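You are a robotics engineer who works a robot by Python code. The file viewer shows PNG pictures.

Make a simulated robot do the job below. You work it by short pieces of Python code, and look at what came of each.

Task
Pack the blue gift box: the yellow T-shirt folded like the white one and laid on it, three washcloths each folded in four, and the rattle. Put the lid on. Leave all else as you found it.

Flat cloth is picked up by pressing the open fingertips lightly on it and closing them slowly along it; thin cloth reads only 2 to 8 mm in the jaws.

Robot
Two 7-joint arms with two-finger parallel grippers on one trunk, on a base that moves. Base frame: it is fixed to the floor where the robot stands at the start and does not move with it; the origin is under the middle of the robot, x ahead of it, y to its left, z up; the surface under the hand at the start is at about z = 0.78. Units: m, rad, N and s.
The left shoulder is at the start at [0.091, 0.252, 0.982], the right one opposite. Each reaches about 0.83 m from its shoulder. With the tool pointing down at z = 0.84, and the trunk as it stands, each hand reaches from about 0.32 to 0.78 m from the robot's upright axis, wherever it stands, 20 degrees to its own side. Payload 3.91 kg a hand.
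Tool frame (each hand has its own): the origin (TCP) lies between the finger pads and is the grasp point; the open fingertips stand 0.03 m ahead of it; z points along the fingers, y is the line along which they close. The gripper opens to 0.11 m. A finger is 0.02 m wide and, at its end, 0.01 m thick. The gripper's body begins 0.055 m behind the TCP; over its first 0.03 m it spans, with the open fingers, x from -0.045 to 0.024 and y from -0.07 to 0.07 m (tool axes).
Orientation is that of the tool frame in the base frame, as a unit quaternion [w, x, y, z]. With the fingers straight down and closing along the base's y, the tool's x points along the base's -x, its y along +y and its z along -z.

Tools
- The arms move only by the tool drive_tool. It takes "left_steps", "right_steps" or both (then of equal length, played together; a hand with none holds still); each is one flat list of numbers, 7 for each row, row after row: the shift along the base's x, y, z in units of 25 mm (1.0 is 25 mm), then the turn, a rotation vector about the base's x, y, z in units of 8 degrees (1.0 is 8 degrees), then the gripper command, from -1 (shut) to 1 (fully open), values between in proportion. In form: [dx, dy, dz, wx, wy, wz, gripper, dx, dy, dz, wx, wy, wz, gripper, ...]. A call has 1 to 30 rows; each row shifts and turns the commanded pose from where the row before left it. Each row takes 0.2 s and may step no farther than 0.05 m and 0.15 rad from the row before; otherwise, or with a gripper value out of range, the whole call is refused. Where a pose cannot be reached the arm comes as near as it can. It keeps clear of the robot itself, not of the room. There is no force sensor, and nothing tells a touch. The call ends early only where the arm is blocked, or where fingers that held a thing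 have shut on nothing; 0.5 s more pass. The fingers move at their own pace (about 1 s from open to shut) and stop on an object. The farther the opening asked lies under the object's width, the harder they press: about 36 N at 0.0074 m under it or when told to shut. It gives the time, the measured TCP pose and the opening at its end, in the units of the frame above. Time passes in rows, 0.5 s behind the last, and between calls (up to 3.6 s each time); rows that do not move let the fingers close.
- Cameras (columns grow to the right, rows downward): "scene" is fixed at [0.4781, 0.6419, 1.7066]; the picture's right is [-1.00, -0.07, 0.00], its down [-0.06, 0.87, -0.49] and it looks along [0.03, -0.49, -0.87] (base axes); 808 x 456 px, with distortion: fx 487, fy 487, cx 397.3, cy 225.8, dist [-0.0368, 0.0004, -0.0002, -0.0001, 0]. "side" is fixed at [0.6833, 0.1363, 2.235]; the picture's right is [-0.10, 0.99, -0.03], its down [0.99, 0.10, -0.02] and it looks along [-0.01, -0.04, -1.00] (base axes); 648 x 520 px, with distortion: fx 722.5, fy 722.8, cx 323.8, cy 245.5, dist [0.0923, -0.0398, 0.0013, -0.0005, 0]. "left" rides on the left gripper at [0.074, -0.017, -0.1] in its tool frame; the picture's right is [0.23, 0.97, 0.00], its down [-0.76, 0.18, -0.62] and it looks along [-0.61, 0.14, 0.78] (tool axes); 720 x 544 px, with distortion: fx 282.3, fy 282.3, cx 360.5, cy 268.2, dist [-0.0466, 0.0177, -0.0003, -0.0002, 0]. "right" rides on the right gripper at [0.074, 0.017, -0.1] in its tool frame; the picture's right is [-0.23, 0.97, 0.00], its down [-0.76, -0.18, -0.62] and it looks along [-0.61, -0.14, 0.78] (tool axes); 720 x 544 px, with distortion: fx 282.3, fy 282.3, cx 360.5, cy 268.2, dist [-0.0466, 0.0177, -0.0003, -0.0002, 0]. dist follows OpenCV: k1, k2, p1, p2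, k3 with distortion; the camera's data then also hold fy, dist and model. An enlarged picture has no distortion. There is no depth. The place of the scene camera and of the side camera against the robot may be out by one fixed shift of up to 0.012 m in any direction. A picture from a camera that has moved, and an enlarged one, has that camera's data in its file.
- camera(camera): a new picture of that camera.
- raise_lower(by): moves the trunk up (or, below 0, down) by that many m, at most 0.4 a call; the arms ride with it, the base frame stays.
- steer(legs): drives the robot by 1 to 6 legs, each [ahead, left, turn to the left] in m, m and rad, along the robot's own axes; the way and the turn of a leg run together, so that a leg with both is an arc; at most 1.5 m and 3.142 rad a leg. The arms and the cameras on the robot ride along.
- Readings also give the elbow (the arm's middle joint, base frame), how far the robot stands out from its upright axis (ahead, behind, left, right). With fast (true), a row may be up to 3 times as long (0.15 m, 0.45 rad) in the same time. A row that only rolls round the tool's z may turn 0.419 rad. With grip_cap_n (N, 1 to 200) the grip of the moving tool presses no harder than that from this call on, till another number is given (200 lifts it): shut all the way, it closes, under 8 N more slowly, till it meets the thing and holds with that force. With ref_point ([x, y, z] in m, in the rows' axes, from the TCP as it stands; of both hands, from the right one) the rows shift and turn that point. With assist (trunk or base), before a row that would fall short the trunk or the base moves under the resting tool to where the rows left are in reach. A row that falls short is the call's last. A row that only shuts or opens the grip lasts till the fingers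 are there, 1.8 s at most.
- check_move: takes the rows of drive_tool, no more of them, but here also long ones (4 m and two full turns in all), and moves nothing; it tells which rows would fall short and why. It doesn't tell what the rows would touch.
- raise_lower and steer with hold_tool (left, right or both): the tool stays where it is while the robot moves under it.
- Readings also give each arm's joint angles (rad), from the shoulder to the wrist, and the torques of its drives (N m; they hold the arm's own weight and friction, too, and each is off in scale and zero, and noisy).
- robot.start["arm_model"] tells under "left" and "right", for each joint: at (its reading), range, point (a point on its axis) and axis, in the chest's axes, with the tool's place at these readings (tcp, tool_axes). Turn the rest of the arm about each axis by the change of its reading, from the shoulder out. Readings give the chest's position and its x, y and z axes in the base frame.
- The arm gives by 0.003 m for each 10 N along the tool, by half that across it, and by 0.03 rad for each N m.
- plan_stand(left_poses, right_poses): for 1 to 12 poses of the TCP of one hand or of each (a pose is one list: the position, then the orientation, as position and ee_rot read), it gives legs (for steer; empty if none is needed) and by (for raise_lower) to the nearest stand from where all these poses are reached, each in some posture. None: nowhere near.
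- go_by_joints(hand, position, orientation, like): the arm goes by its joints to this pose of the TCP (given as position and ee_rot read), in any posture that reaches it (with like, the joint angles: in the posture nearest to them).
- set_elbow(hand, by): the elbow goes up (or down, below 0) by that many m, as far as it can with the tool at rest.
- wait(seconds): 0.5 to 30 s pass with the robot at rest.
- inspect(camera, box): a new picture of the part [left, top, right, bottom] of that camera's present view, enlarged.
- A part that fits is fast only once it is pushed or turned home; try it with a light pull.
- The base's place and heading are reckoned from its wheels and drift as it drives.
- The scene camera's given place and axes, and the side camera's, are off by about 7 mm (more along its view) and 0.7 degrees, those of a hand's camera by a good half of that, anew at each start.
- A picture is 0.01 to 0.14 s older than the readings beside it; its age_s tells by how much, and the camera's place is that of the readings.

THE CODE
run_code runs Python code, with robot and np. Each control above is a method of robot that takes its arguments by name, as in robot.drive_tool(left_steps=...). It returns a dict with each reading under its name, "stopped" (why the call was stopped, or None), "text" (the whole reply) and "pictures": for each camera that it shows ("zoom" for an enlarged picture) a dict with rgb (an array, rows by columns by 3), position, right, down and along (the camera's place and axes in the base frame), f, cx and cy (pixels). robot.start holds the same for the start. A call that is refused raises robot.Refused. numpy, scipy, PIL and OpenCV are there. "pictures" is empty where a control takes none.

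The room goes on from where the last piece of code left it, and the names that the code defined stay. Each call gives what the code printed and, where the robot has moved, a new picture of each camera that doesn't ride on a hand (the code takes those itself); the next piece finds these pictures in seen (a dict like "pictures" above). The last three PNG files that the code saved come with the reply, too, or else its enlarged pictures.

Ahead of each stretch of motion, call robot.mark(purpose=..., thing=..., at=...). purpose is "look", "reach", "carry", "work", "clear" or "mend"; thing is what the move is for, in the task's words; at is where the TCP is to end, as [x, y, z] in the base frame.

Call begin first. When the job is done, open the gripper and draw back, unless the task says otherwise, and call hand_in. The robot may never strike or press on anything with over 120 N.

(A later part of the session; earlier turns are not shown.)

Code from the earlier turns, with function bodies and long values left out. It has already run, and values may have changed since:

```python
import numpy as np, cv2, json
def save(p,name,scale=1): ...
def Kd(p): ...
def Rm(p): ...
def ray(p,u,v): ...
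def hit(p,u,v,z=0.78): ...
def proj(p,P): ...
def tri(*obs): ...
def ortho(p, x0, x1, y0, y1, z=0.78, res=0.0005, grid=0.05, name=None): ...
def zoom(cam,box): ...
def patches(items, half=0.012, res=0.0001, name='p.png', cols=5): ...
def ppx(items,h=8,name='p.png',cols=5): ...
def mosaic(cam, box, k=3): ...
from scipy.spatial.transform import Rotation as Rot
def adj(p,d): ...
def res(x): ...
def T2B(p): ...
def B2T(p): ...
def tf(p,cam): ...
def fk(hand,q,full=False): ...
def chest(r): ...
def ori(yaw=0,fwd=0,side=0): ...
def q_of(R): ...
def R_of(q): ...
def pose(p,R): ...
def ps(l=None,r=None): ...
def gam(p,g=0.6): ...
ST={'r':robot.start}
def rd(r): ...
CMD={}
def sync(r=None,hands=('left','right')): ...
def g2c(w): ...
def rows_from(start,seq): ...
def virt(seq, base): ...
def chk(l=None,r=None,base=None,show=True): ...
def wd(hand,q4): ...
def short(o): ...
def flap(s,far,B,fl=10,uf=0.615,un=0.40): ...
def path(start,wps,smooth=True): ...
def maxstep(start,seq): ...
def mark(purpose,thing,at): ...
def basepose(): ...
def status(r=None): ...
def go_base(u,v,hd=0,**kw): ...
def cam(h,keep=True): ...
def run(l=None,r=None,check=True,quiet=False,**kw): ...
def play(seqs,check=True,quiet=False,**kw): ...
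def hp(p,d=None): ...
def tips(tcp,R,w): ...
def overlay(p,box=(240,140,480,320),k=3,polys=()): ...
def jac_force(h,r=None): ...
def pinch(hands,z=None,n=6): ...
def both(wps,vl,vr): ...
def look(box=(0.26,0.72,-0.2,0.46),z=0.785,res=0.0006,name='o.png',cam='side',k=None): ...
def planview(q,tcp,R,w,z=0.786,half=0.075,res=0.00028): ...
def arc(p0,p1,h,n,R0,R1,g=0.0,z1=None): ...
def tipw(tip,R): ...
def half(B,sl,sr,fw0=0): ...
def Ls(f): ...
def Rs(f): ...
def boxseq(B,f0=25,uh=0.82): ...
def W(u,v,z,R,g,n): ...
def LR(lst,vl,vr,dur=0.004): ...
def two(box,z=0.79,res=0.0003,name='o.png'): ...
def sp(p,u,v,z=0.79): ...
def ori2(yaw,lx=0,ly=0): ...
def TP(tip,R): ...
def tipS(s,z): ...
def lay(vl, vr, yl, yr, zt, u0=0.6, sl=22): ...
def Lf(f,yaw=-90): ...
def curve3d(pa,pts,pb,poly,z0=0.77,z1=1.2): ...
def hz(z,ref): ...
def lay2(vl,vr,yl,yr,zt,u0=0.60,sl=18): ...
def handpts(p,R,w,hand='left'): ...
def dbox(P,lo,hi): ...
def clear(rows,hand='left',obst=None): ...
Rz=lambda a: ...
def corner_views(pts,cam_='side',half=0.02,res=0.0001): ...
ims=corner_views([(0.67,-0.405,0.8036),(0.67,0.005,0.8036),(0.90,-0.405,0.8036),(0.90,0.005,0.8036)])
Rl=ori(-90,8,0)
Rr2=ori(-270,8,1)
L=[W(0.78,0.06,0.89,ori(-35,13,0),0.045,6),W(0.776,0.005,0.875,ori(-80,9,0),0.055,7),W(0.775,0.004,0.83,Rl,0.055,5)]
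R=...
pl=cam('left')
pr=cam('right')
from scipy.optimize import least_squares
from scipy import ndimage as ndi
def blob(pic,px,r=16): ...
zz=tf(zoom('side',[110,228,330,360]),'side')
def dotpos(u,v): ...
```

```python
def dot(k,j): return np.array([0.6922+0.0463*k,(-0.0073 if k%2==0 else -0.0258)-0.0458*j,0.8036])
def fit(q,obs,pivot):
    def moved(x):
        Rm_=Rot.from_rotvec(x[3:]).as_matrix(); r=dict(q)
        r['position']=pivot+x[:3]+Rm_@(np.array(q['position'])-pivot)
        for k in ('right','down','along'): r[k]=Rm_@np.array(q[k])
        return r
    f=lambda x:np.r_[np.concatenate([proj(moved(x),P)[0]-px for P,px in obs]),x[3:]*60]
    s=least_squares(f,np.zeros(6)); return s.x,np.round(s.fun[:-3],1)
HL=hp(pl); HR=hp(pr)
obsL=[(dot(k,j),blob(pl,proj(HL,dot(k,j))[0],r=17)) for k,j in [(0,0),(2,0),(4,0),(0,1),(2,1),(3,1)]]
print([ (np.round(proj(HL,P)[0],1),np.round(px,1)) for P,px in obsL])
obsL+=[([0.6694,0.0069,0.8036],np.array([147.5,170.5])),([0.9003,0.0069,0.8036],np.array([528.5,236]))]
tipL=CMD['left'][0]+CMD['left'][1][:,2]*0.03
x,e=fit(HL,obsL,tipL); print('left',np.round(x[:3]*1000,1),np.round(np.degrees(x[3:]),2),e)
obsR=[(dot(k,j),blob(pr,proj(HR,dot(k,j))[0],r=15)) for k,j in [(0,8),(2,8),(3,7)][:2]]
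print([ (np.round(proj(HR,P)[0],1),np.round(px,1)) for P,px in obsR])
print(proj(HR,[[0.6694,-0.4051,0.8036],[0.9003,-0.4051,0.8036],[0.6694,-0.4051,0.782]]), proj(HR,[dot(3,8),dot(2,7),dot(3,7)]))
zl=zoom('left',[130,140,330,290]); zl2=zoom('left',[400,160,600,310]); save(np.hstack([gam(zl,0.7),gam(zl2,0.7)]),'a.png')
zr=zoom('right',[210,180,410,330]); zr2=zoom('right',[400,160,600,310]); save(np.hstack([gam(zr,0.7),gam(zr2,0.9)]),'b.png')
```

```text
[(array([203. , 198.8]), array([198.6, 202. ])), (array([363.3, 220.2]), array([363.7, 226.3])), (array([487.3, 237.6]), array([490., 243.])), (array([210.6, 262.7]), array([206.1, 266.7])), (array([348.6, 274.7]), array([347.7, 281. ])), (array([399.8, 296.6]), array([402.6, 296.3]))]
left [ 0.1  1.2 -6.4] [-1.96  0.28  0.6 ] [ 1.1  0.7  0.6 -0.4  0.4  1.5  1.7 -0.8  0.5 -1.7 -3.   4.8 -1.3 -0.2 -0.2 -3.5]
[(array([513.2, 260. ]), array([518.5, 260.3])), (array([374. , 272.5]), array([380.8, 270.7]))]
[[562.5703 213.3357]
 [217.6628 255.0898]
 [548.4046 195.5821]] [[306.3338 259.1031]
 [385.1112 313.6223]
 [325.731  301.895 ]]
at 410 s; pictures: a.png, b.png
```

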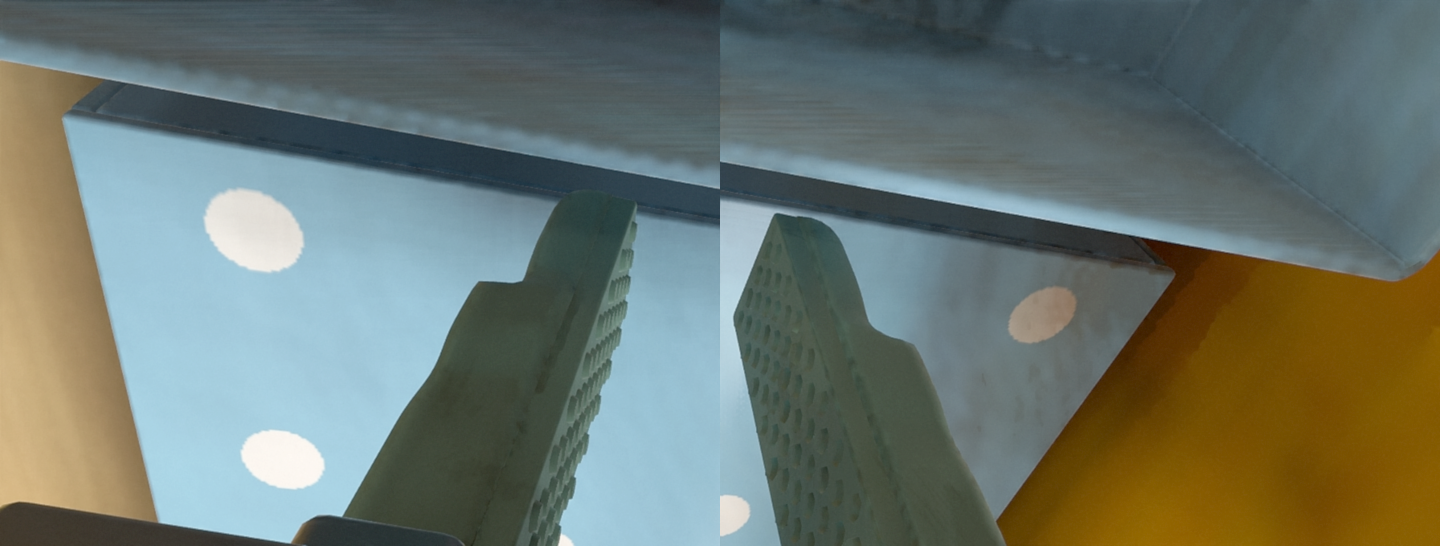

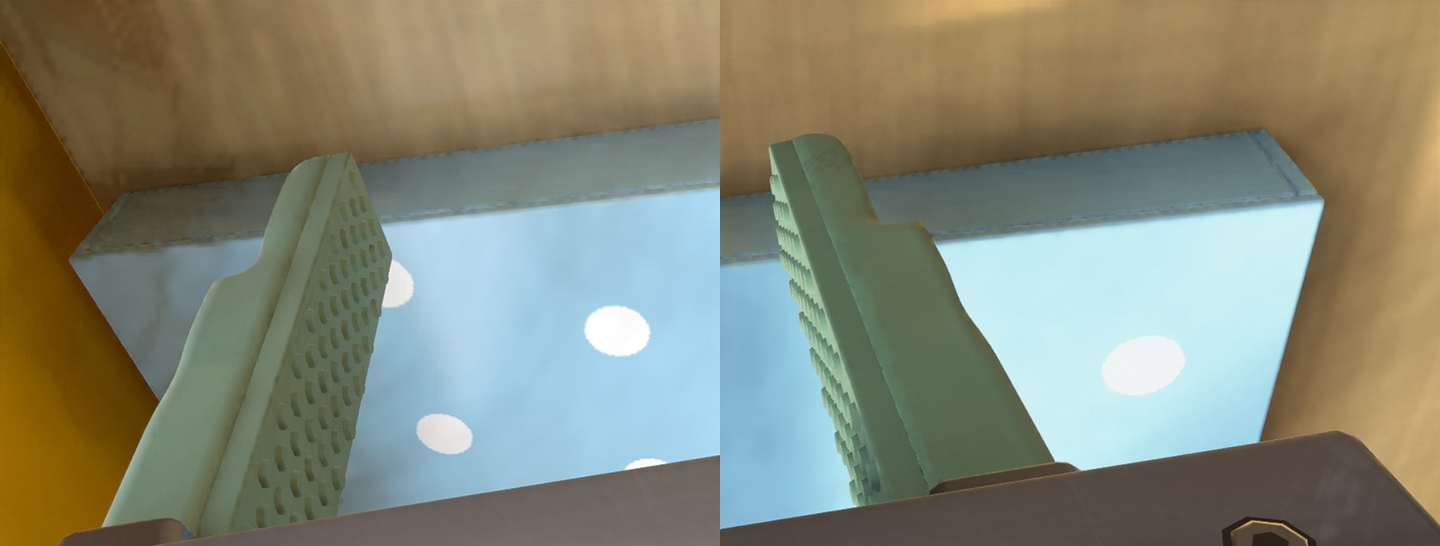

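```python
def fit2(obs,pivot,reg=200):
    def moved(q,x):
        Rm_=Rot.from_rotvec(x[3:]).as_matrix(); r=dict(q)
        r['position']=pivot+x[:3]+Rm_@(np.array(q['position'])-pivot)
        for k in ('right','down','along'): r[k]=Rm_@np.array(q[k])
        return r
    f=lambda x:np.r_[np.concatenate([(proj(moved(q,x),P)[0]-np.array(px))*282/q['f'] for q,P,px in obs]),x[3:]*reg]
    s=least_squares(f,np.zeros(6)); return s.x,np.round(s.fun[:-3],1),moved
A=hz(zl,pl); B=hz(zl2,pl)
obs=[(A,[0.6694,0.0072,0.8033],(64,119)),(A,dot(0,0),(254,230)),(A,dot(0,1),(283,460)),(B,[0.9003,0.0072,0.8033],(454,271)),(B,dot(4,0),(322,315)),(HL,dot(2,0),(363.7,226.3)),(HL,dot(2,1),(347.7,281)),(B,[0.8898,0.0328,0.8465],(688,277)),(HL,[0.6704,0.0328,0.8465],(69,144))]
for reg in (30,200):
    x,e,mv=fit2(obs,tipL,reg); print('left',np.round(x[:3]*1000,1),np.round(np.degrees(x[3:]),2),e)
tipR=CMD['right'][0]+CMD['right'][1][:,2]*0.03
A2=hz(zr,pr); B2=hz(zr2,pr)
obs2=[(A2,[0.9003,-0.4051,0.8033],(69,258)),(A2,dot(2,8),(617,331)),(A2,dot(3,7),(444,434)),(B2,[0.6694,-0.4051,0.8033],(604,201)),(B2,dot(0,8),(423,365))]
for reg in (30,200):
    x2,e,mv=fit2(obs2,tipR,reg); print('right',np.round(x2[:3]*1000,1),np.round(np.degrees(x2[3:]),2),e)
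# skirt bottom height and finger tip corners
q=mv(B2,x2); o,r=ray(q,545,128); t=(-0.4051-o[1])/r[1]; print('skirt bottom',o+r*t)
q=mv(A2,x2); o,r=ray(q,125,194); t=(-0.4051-o[1])/r[1]; print('skirt bottom',o+r*t)
for f in tips(CMD['left'][0],CMD['left'][1],0.055): print(np.round(proj(A,f)),np.round(proj(B,f)))
```

```text
left [ 1.  1. -7.] [-0.59  1.12  0.37] [-0.8 -1.9  0.1  1.2  0.5  0.3  2.  -0.5  0.2  0.  -0.2  0.8  0.3  0.5 -1.6 -0.1  0.2  0.1]
left [ 0.4  0.8 -7.2] [-0.33  0.58  0.53] [-1.2 -1.6  0.2  1.7  0.3  1.2  1.5 -1.   0.1 -0.3  0.5  0.9  0.7  0.8 -1.7 -1.   0.3 -0.2]
right [ 4.7 -2.   4.8] [-1.05 -0.88  0.38] [-0.1  0.3  0.1 -0.1 -0.  -0.3 -0.   0.   0.   0.1]
right [ 5.2 -2.7  4.1] [-0.07 -0.38  0.4 ] [-0.6  1.5  0.5 -0.1  0.4 -0.4 -0.2 -0.2 -0.1 -0.6]
skirt bottom [ 0.6692 -0.4051  0.7777]
skirt bottom [ 0.8995 -0.4051  0.7768]
[[641. 212.]
 [569. 197.]
 [560. 319.]
 [626. 332.]] [[-323.  141.]
 [-395.  125.]
 [-404.  248.]
 [-338.  261.]]
[[1012.  291.]
 [1075.  305.]
 [1028.  411.]
 [ 969.  399.]] [[ 47. 220.]
 [110. 233.]
 [ 63. 339.]
 [  5. 328.]]
at 410 s; pictures: none, as the robot has not moved
```

```python
L=[W(0.7745,0.019,0.824,Rl,0.055,2),W(0.7745,0.019,0.808,Rl,0.055,2),W(0.7745,0.019,0.7945,Rl,0.055,3)]
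R=[W(0.771,-0.428,0.812,Rr2,0.055,2),W(0.770,-0.428,0.796,Rr2,0.055,2),W(0.770,-0.427,0.787,Rr2,0.055,3)]
run(L,R)
pl=cam('left'); pr=cam('right'); save(np.hstack([gam(zoom('left',[220,130,520,330]),0.7),zoom('right',[220,130,520,330])['rgb']]),'b.png')
ims=corner_views([(0.67,0.02,0.83),(0.67,-0.405,0.8036),(0.895,0.02,0.83),(0.90,-0.405,0.8036)])
save((255*(np.vstack([np.hstack(ims[:2]),np.hstack(ims[2:])])/255.)**0.75).astype(np.uint8),'a.png')
```

```text
l p [0.7708 0.0185 0.8242] err [ 0.4 -0.5 -0. ] rot [0.1 0.  0.1] w 0.0549 q [ 2.28  0.35 -1.64  0.87  1.58 -1.46 -1.04] tq [22.6, 0.25, 5.76, -0.32, -0.08, 0.26, 0.12]
r p [ 0.7657 -0.4274  0.8169] err [-0.1  0.1  0.2] rot [-0.   0.1  0.1] w 0.0557 q [ 2.26  0.43 -1.6   0.93 -1.58  1.46  2.08] tq [22.82, -0.89, 7.14, 0.74, 0.01, -0.2, 0.08]
base [ 0.0502 -0.1923  0.3025] chest [0.144, -0.1771, 0.9964] t 411.6 stopped None
at 412 s; pictures: scene, side, b.png, a.png
```

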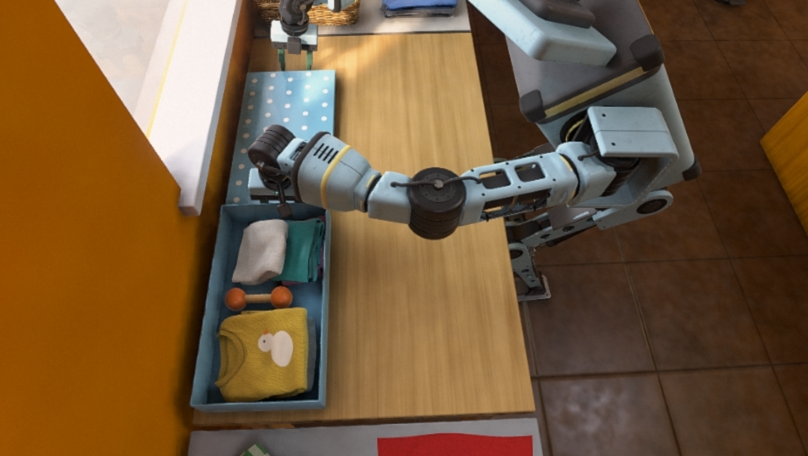

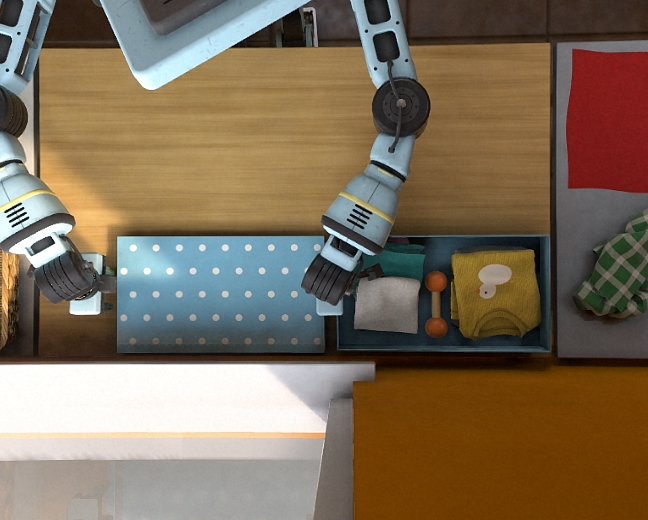

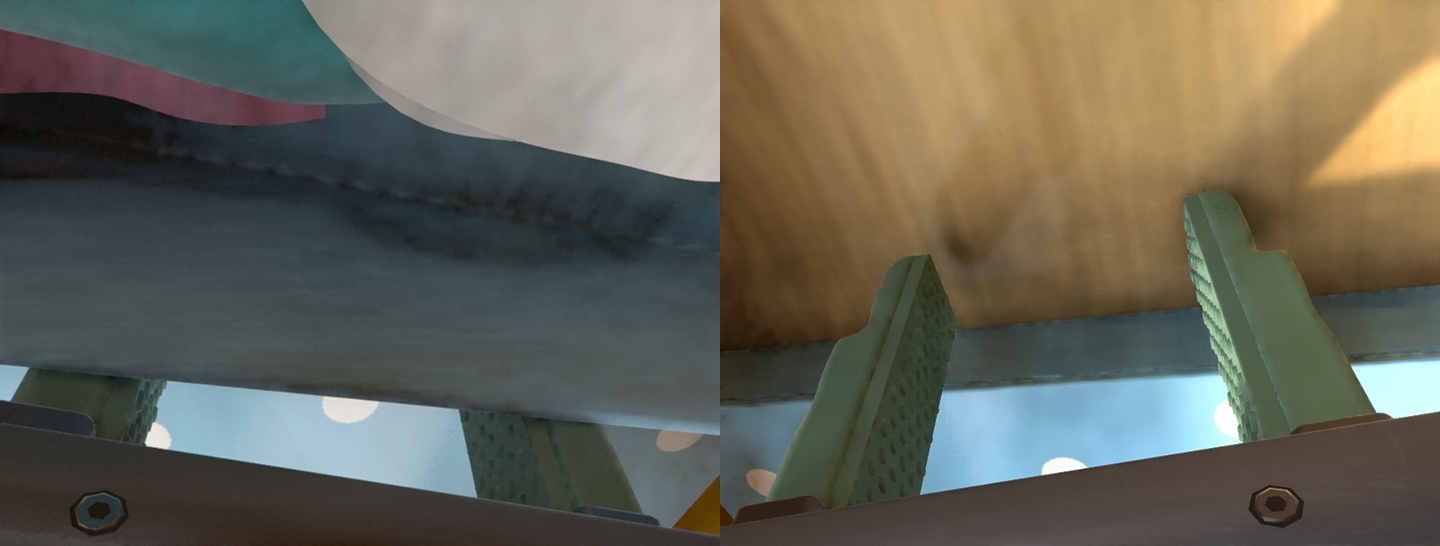

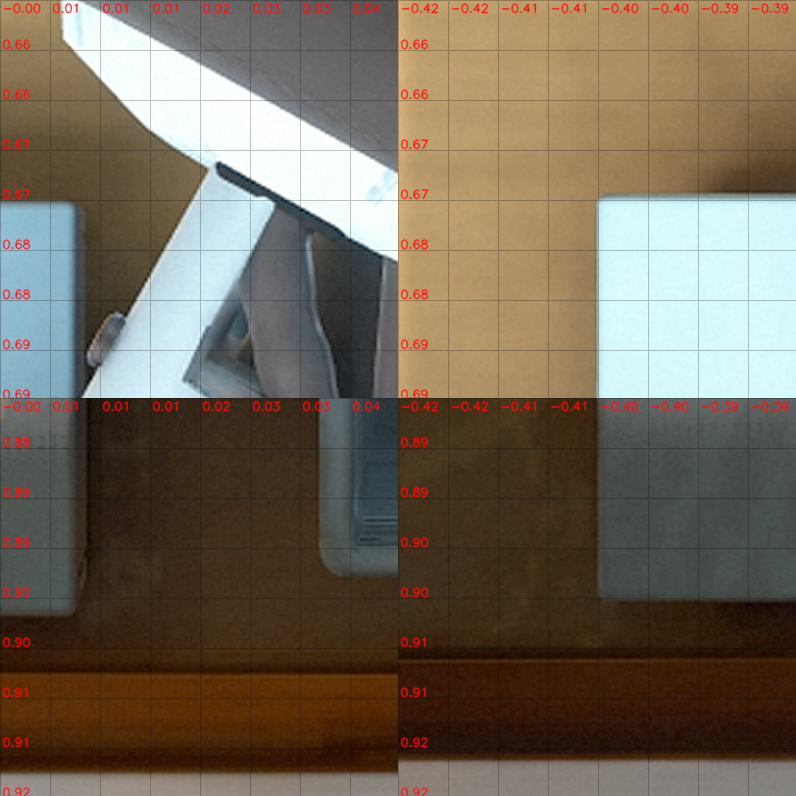

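```python
def errs():
    o={}
    for h in ('left','right'):
        o[h]=None
    return o
run([W(0.7745,0.007,0.7945,Rl,0.055,4)],[W(0.770,-0.4215,0.787,Rr2,0.055,4)])
run([W(0.7745,0.0055,0.7945,Rl,0.055,1)],[W(0.770,-0.4200,0.787,Rr2,0.055,1)])
pr=cam('right'); save(np.hstack([gam(zoom('left',[220,130,520,330]),0.7),zoom('right',[220,130,520,330])['rgb']]),'b.png')
ims=corner_views([(0.67,-0.002,0.8036),(0.67,-0.414,0.8036),(0.90,-0.002,0.8036),(0.90,-0.414,0.8036)])
save((255*(np.vstack([np.hstack(ims[:2]),np.hstack(ims[2:])])/255.)**0.75).astype(np.uint8),'a.png')
```

```text
l p [0.7702 0.0072 0.8242] err [-0.1  0.2 -0. ] rot [ 0.2  0.1 -0.1] w 0.0552 q [ 2.28  0.32 -1.63  0.87  1.57 -1.47 -1.03] tq [22.64, -1.88, 6.0, 0.17, 0.36, 0.55, 0.16]
r p [ 0.7658 -0.4231  0.817 ] err [-0.1 -1.   0.3] rot [-0.   0.1 -0.1] w 0.0557 q [ 2.26  0.42 -1.6   0.93 -1.59  1.46  2.09] tq [23.1, -2.41, 7.42, 1.13, 0.49, -0.33, 0.01]
base [ 0.0502 -0.1923  0.3025] chest [0.144, -0.1771, 0.9964] t 412.9 stopped None
l p [0.7702 0.007  0.8242] err [-0.2  1.5 -0. ] rot [ 0.3  0.1 -0. ] w 0.0552 q [ 2.28  0.32 -1.63  0.87  1.57 -1.47 -1.03] tq [22.58, -3.5, 6.34, 1.12, 0.69, 0.71, 0.28]
r p [ 0.7659 -0.4226  0.8171] err [ 0.1 -2.1  0.4] rot [-0.3  0.1 -0.3] w 0.0557 q [ 2.26  0.41 -1.6   0.92 -1.59  1.46  2.09] tq [22.97, -3.37, 7.52, 1.32, 0.86, -0.5, -0.01]
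base [ 0.0502 -0.1923  0.3025] chest [0.144, -0.1771, 0.9964] t 413.3 stopped None
at 413 s; pictures: scene, side, b.png, a.png
```

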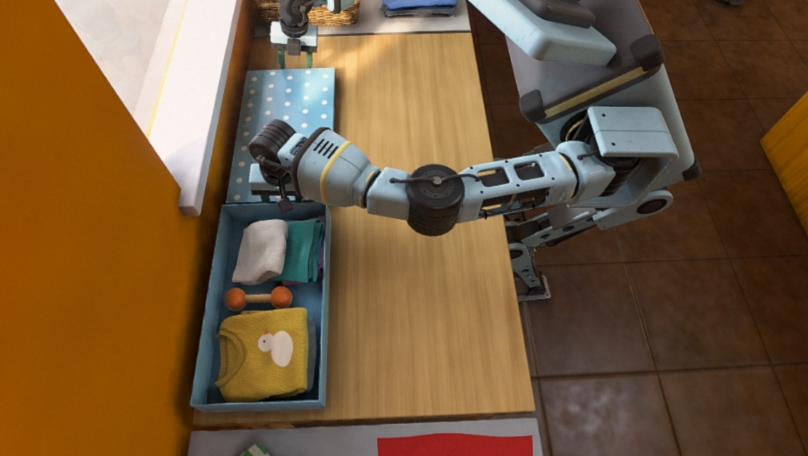

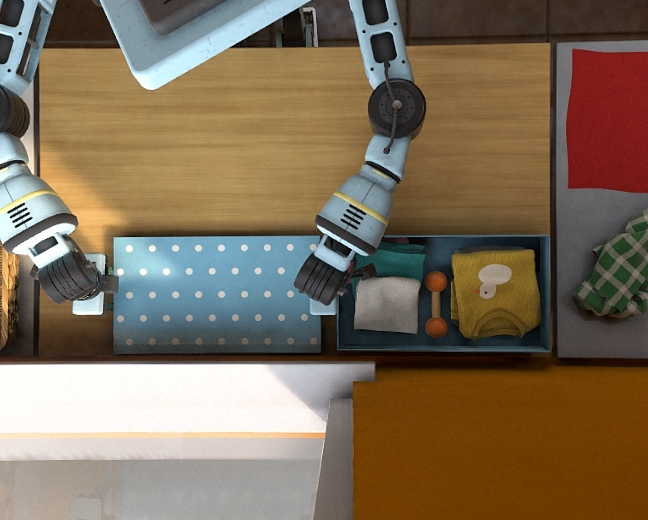

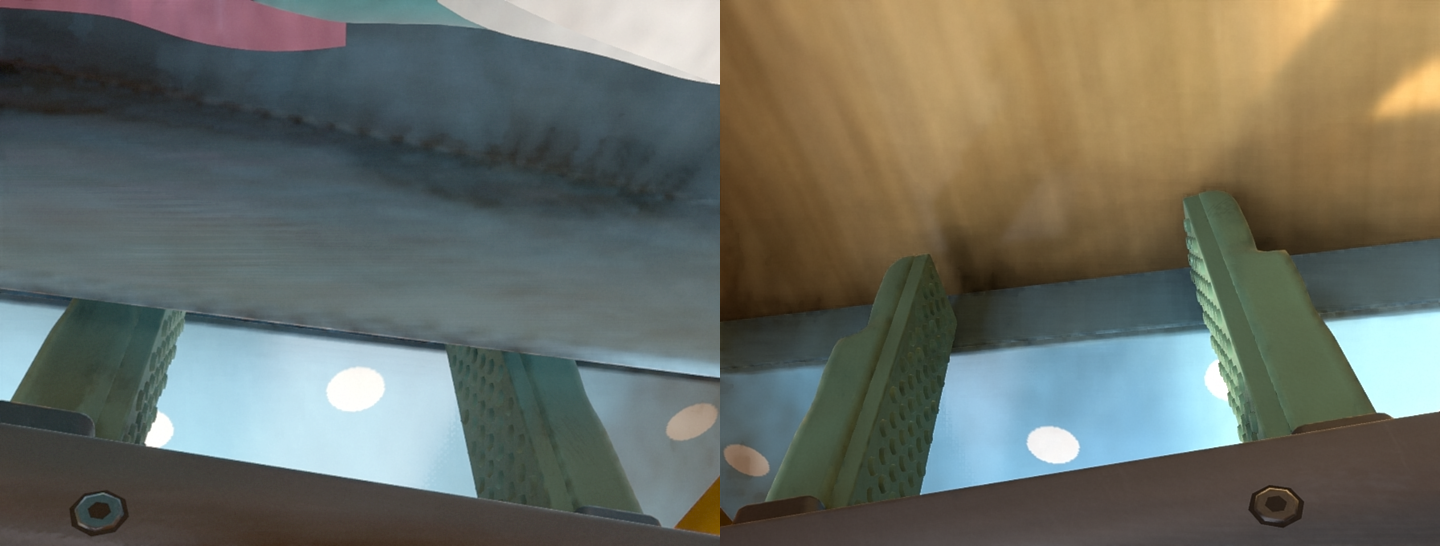

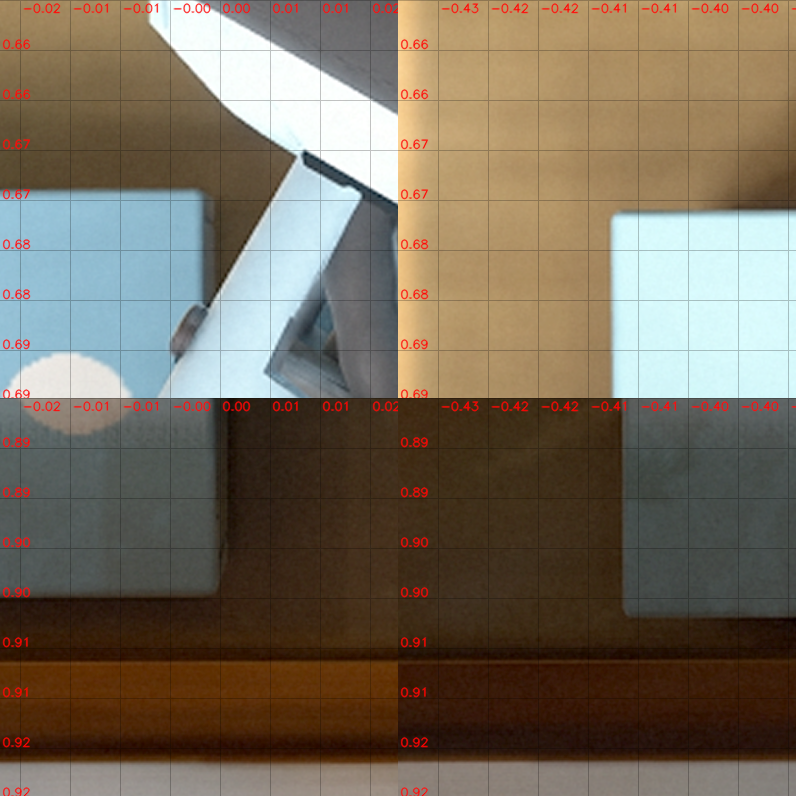

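```python
mark('carry','lid',[0.766,0.233,0.872])
VL,VR=0.0035,-0.418
run([W(0.7745,VL,0.7945,Rl,0.055,2),W(0.7735,VL,0.8145,Rl,0.055,3)],[W(0.770,VR,0.787,Rr2,0.055,2),W(0.769,VR,0.807,Rr2,0.055,3)])
save(np.hstack([gam(zoom('left',[220,130,520,330]),0.7),zoom('right',[220,130,520,330])['rgb']]),'b.png')
save(zoom('scene',[215,50,355,215])['rgb'],'a.png')
```

```text
l p [0.7692 0.0058 0.8434] err [-0.1  2.3 -0.8] rot [ 0.5  0.1 -0. ] w 0.0552 q [ 2.31  0.32 -1.62  0.86  1.57 -1.5  -1.03] tq [23.29, -4.41, 7.21, 1.5, 1.15, 1.06, 0.3]
r p [ 0.7649 -0.4225  0.836 ] err [ 0.1 -3.9 -0.7] rot [-0.5  0.1 -0.3] w 0.0557 q [ 2.28  0.41 -1.59  0.92 -1.58  1.5   2.09] tq [23.78, -4.71, 8.96, 3.13, 1.48, -0.78, -0.1]
base [ 0.0502 -0.1923  0.3025] chest [0.144, -0.1772, 0.9964] t 414.7 stopped None
at 415 s; pictures: scene, side, b.png, a.png
```

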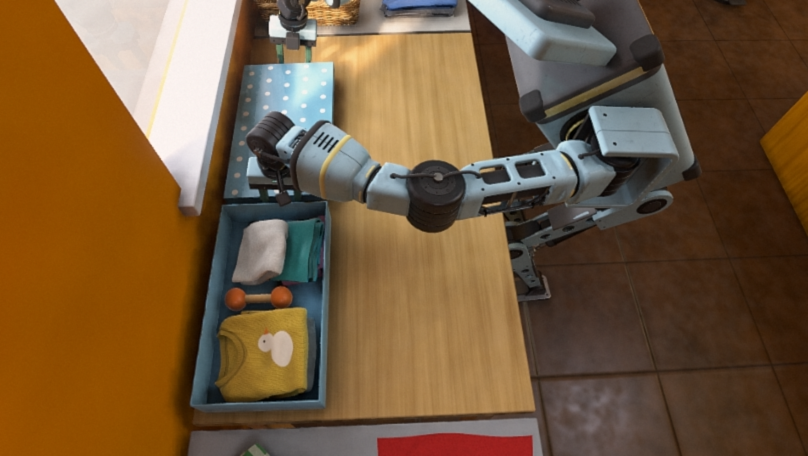

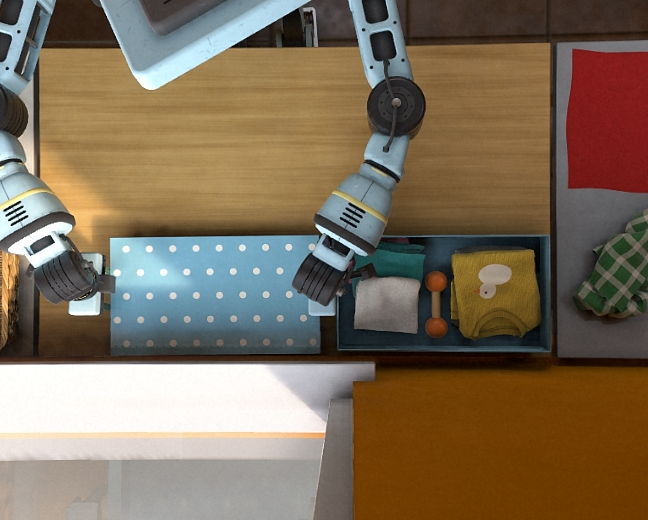

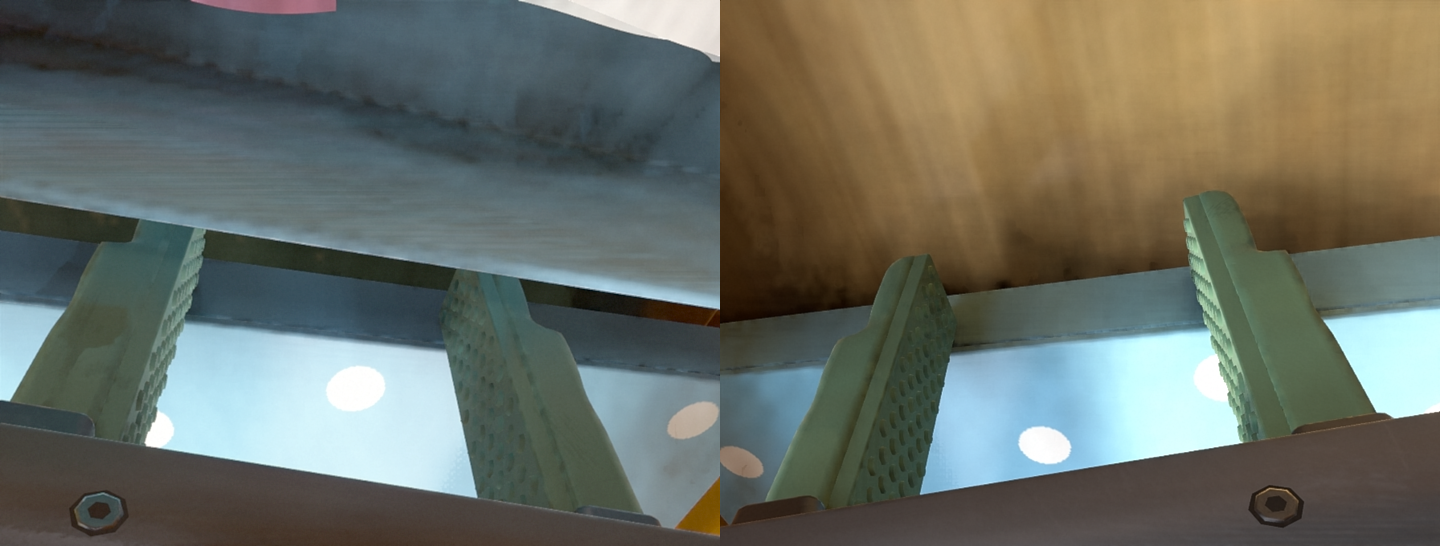

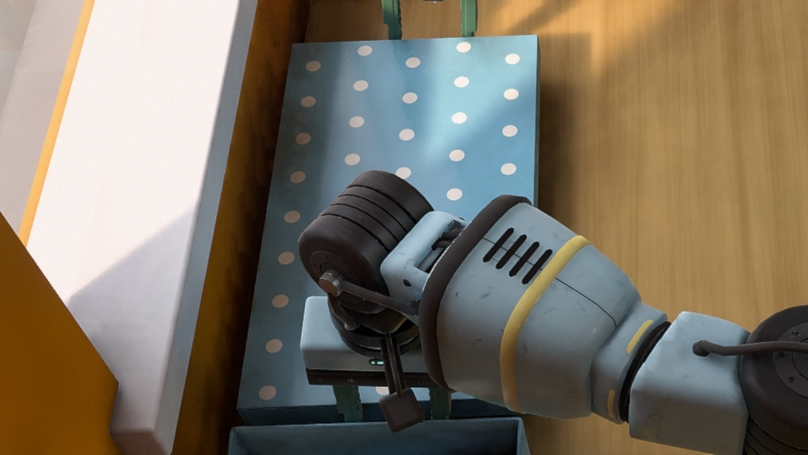

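```python
run([W(0.768,VL,0.860,Rl,0.055,4),W(0.764,VL,0.8865,Rl,0.055,3)],[W(0.7635,VR,0.8525,Rr2,0.055,4),W(0.7595,VR,0.879,Rr2,0.055,3)])
a=np.hstack([gam(zoom('left',[220,130,520,330]),0.7),zoom('right',[220,130,520,330])['rgb']]); save(a,'b.png')
```

```text
l p [0.7597 0.0065 0.9153] err [-0.1  3.  -0.9] rot [ 0.6  0.  -0. ] w 0.0552 q [ 2.42  0.32 -1.6   0.86  1.62 -1.61 -1.03] tq [23.04, -5.02, 7.08, 0.65, 1.2, 1.05, 0.26]
r p [ 0.7553 -0.4215  0.9081] err [-0.  -2.9 -0.6] rot [-0.4  0.2 -0.3] w 0.056 q [ 2.39  0.41 -1.56  0.92 -1.55  1.62  2.09] tq [23.06, -4.59, 9.01, 1.81, 1.51, -0.87, -0.09]
base [ 0.0502 -0.1923  0.3025] chest [0.1439, -0.1771, 0.9969] t 416.5 stopped None
at 417 s; pictures: scene, side, b.png
```

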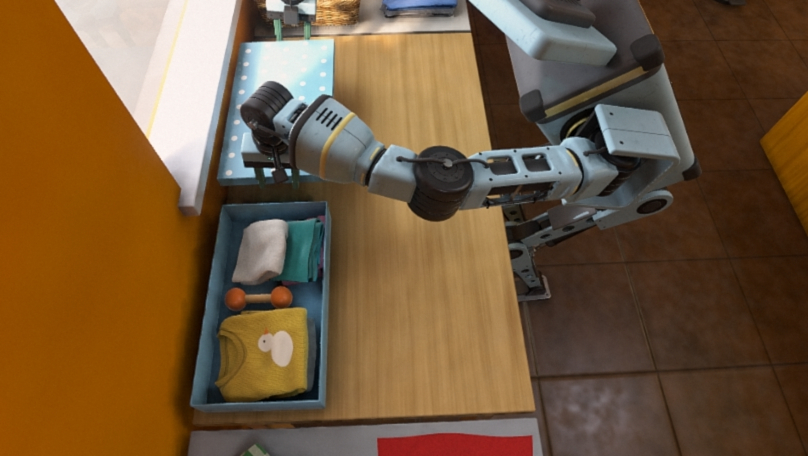

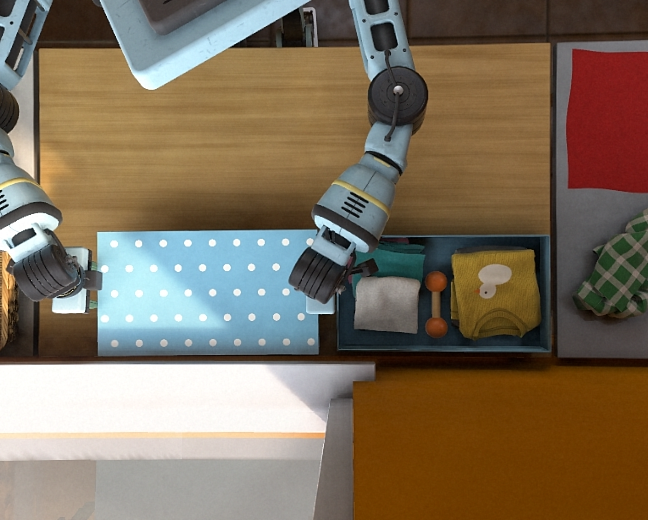

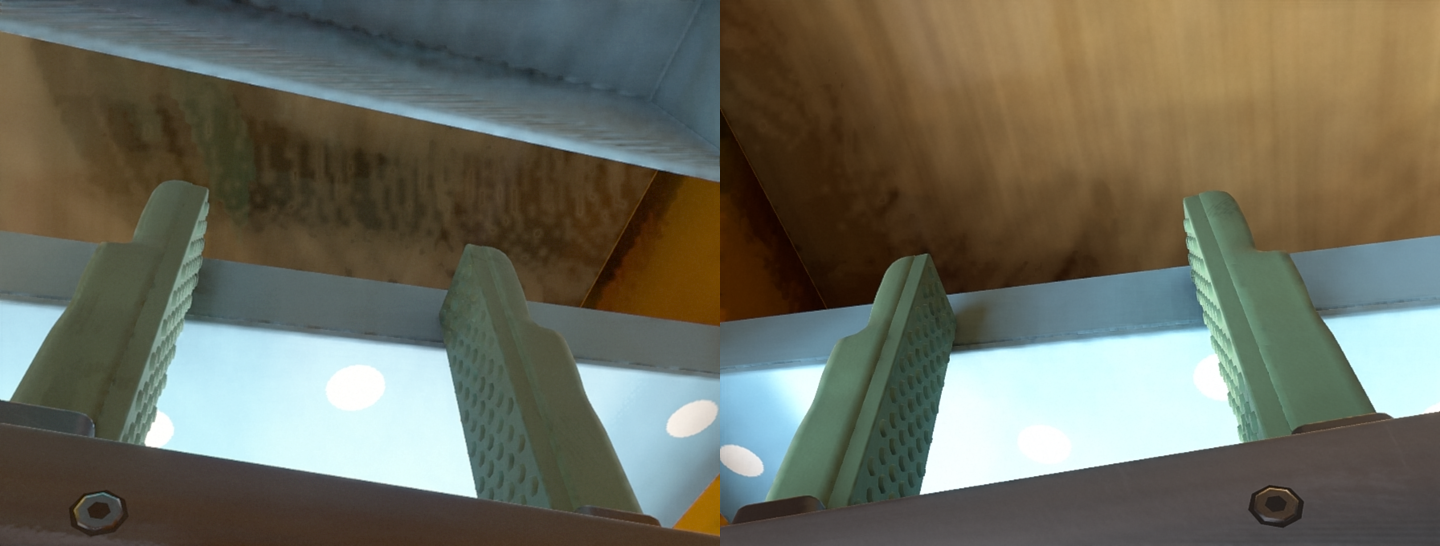

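```python
def go_base_keep(u,v,hd=0):
    b0=np.array(basepose()); old={h:CMD[h] for h in CMD}
    d=np.array([u-b0[0],v-b0[1]]); dh=np.radians(hd-b0[2]); a=np.radians(b0[2])+dh/2
    leg=[d[0]*np.cos(a)+d[1]*np.sin(a),-d[0]*np.sin(a)+d[1]*np.cos(a),dh]
    r=rd(robot.steer(legs=[[float(x) for x in leg]])); b1=np.array(basepose())
    Rd=Rz(b1[2]-b0[2])
    for h,(p,R_,g) in old.items():
        CMD[h]=(np.r_[b1[:2],0]+Rd@(p-np.r_[b0[:2],0]),Rd@R_,g)
    status(); return r
r=go_base_keep(0.049,0.24,0)
print(r['text'][:300])
a=np.hstack([gam(zoom('left',[220,130,520,330]),0.7),zoom('right',[220,130,520,330])['rgb']]); save(a,'b.png')
```

```text
l p [0.76   0.4382 0.9155] err [ 0.9  5.8 -0.7] rot [0.5 0.1 0.1] w 0.0552 q [ 2.42  0.32 -1.6   0.85  1.62 -1.61 -1.03] tq [22.89, -4.62, 6.94, 0.95, 1.11, 1.06, 0.3]
r p [0.7536 0.0102 0.9077] err [ 2.4 -0.2 -1. ] rot [-0.4  0.2  0. ] w 0.056 q [ 2.39  0.41 -1.56  0.92 -1.55  1.61  2.09] tq [22.9, -4.84, 8.69, 1.97, 1.47, -0.75, -0.06]
base [ 0.0479  0.2422 -0.1558] chest [0.0974, 0.2555, 0.9965] t 432.5 stopped None
clock: 432.5
left_position: [0.71, 0.5152, 0.9155]
left_ee_rot: [0.043, 0.67, 0.739, 0.054]
left_grip_width: 0.0552
left_joint angles: [2.419, 0.316, -1.602, 0.853, 1.621, -1.613, -1.035]
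left_joint torques: [22.89, -4.62, 6.94, 0.95, 1.11, 1.06, 0.3]
left_elbow: [0.3981, 0.6141, 1.052]
right_positi
at 433 s; pictures: scene, side, b.png
```

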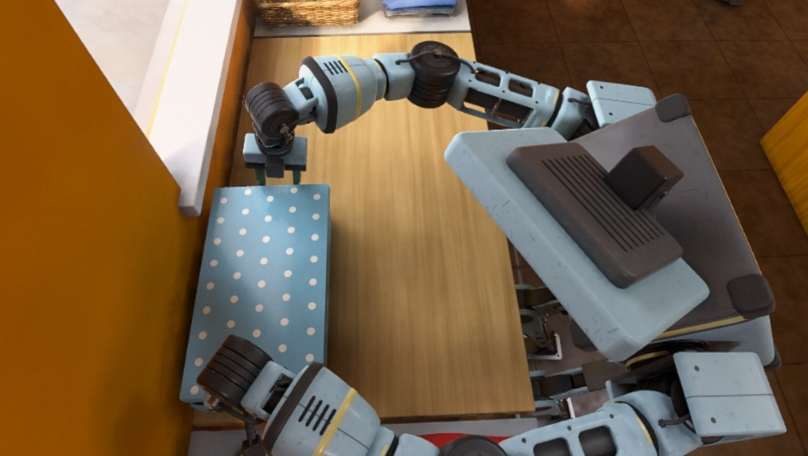

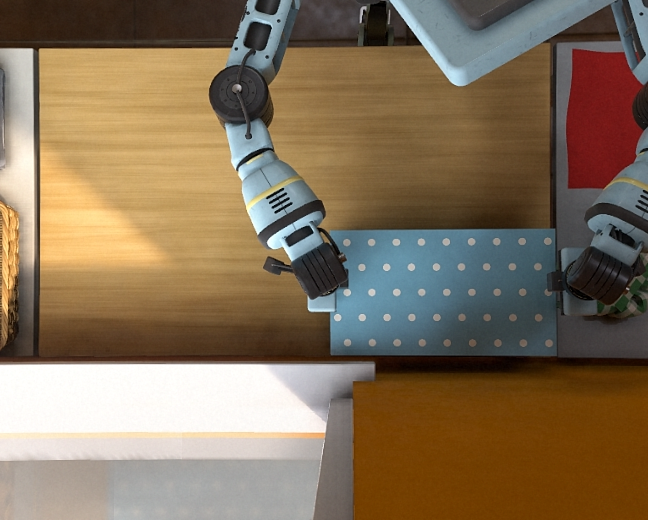

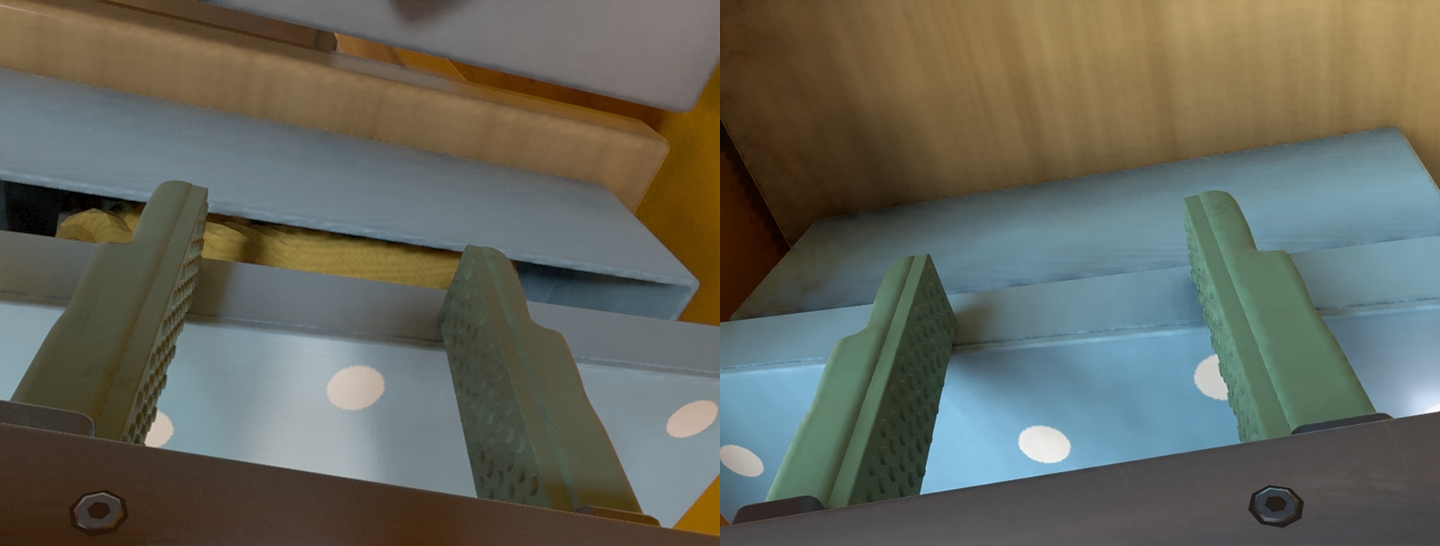

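```python
LC=np.array([0.78485,-0.19895,0.8036])
def lidfit(x0,skip=(),cams=('side','scene'),show=True):
    obs=[]
    def P(x,k,j): return x[:3]+Rot.from_rotvec(x[3:]).as_matrix()@(dot(k,j)-LC)
    for cam_ in cams:
        base=tf(robot.camera(camera=cam_)['pictures'][cam_],cam_)
        pp=proj(base,[P(x0,k,j) for k in (0,4) for j in (0,8)]); H_,W_=base['rgb'].shape[:2]
        bx=[max(0,pp[:,0].min()-15),max(0,pp[:,1].min()-15),min(W_,pp[:,0].max()+15),min(H_,pp[:,1].max()+15)]
        q=tf(zoom(cam_,bx),cam_); g=q['rgb'].astype(float); f=g[...,0]/(g[...,2]+1)
        bg=ndi.median_filter(f,size=41); m=f>bg*1.22+0.04
        lab,n=ndi.label(ndi.binary_opening(m,iterations=2)); cs=np.array(ndi.center_of_mass(m,lab,range(1,n+1)))[:,::-1]; ar=ndi.sum(m,lab,range(1,n+1))
        for k in range(5):
            for j in range(9):
                c=P(x0,k,j); px=proj(q,c)[0]; d=np.linalg.norm(cs-px,axis=1); i=d.argmin()
                e=proj(q,[c+[0.007,0,0],c+[0,0.007,0]])-px; A_=np.pi*abs(np.cross(e[0],e[1]))
                if d[i]<2.2*np.sqrt(A_/np.pi) and 0.75<ar[i]/A_<1.25 and (k,j) not in skip: obs.append((q,k,j,cs[i],cam_))
    f=lambda x:np.concatenate([(proj(q,P(x,k,j))[0]-px)*(1.4/q['f'])*1000*(1 if c=='side' else 0.4) for q,k,j,px,c in obs])
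    s=least_squares(f,x0,loss='soft_l1',f_scale=0.2)
    if show: print('n',sum(o[4]=='side' for o in obs),sum(o[4]=='scene' for o in obs),'centre',np.round(s.x[:3],4),'rot deg',np.round(np.degrees(s.x[3:]),2),'rms mm',round(float(np.sqrt(np.mean(s.fun**2))),2))
    return s.x
x0=np.array([0.772,0.225,0.894,0,0,0])
xl=lidfit(x0); xl=lidfit(xl); lidfit(xl,cams=('side',)); lidfit(xl,cams=('scene',))
```

```text
n 43 39 centre [0.7757 0.2264 0.8946] rot deg [0.26 0.26 0.28] rms mm 0.41
n 43 39 centre [0.7757 0.2264 0.8945] rot deg [0.25 0.22 0.29] rms mm 0.4
n 43 0 centre [0.7757 0.2269 0.8908] rot deg [-0.39 -0.11  0.23] rms mm 0.15
n 0 39 centre [0.7771 0.225  0.8918] rot deg [ 0.32 -0.07  0.36] rms mm 0.09
at 433 s; pictures: 896_zoom.png, 898_zoom.png, 900_zoom.png
```

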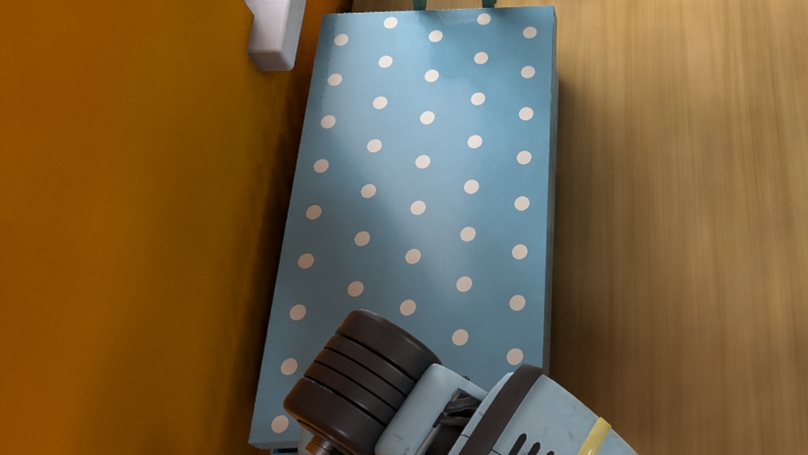

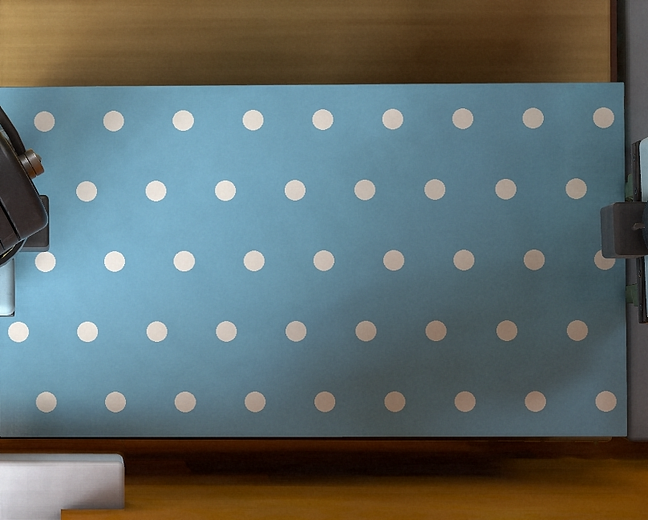

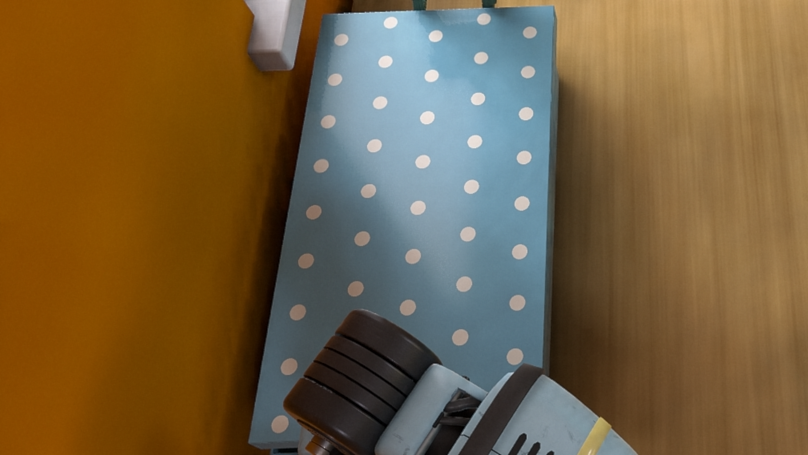

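```python
# take out the common offset that the noisy heading put into my bookkeeping
meas={h:B2T(ST['r'][h+'_position']) for h in ('left','right')}
off=sum(meas[h]-CMD[h][0] for h in meas)/2; off[2]=0
for h in CMD: CMD[h]=(CMD[h][0]+off,CMD[h][1],CMD[h][2])
def both(d,yaw=0,n=3,c=None,sq=0.0,**kw):
    c=(CMD['left'][0]+CMD['right'][0])/2 if c is None else np.array(c); Q=Rz(yaw); w={}
    for h,s in (('left',-1),('right',1)):
        p,R_,g=CMD[h]; w[h]=[(c+np.array(d)+Q@(p-c)+[0,s*sq,0],Q@R_,g,n)]
    return run(w['left'],w['right'],**kw)
both([0.0044,0.0066,-0.018],yaw=-0.25,n=4)
xl=lidfit(np.array([0.7801,0.2331,0.8765,0,0,0])); lidfit(xl,cams=('side',))
pl=cam('left'); pr=cam('right'); save(np.hstack([gam(pl,0.7),gam(pr,0.7)]),'b.png')
```

```text
l p [0.7654 0.445  0.8972] err [-0.6  3.3 -1. ] rot [0.4 0.1 0.2] w 0.0552 q [ 2.39  0.32 -1.6   0.84  1.61 -1.59 -1.06] tq [23.11, -4.75, 6.97, 1.1, 1.18, 1.07, 0.3]
r p [0.7567 0.0172 0.8901] err [ 0.4 -2.6 -0.6] rot [-0.4  0.2 -0.1] w 0.0557 q [ 2.36  0.4  -1.56  0.92 -1.56  1.59  2.1 ] tq [23.24, -5.12, 8.57, 1.88, 1.52, -0.86, 0.04]
base [ 0.0479  0.2422 -0.0412] chest [0.0974, 0.2558, 0.9965] t 433.8 stopped None
n 43 38 centre [0.7796 0.2333 0.8762] rot deg [ 0.    0.51 -0.02] rms mm 0.4
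n 43 0 centre [0.7797 0.2339 0.8724] rot deg [-0.63  0.04 -0.08] rms mm 0.16
at 434 s; pictures: scene, side, b.png
```

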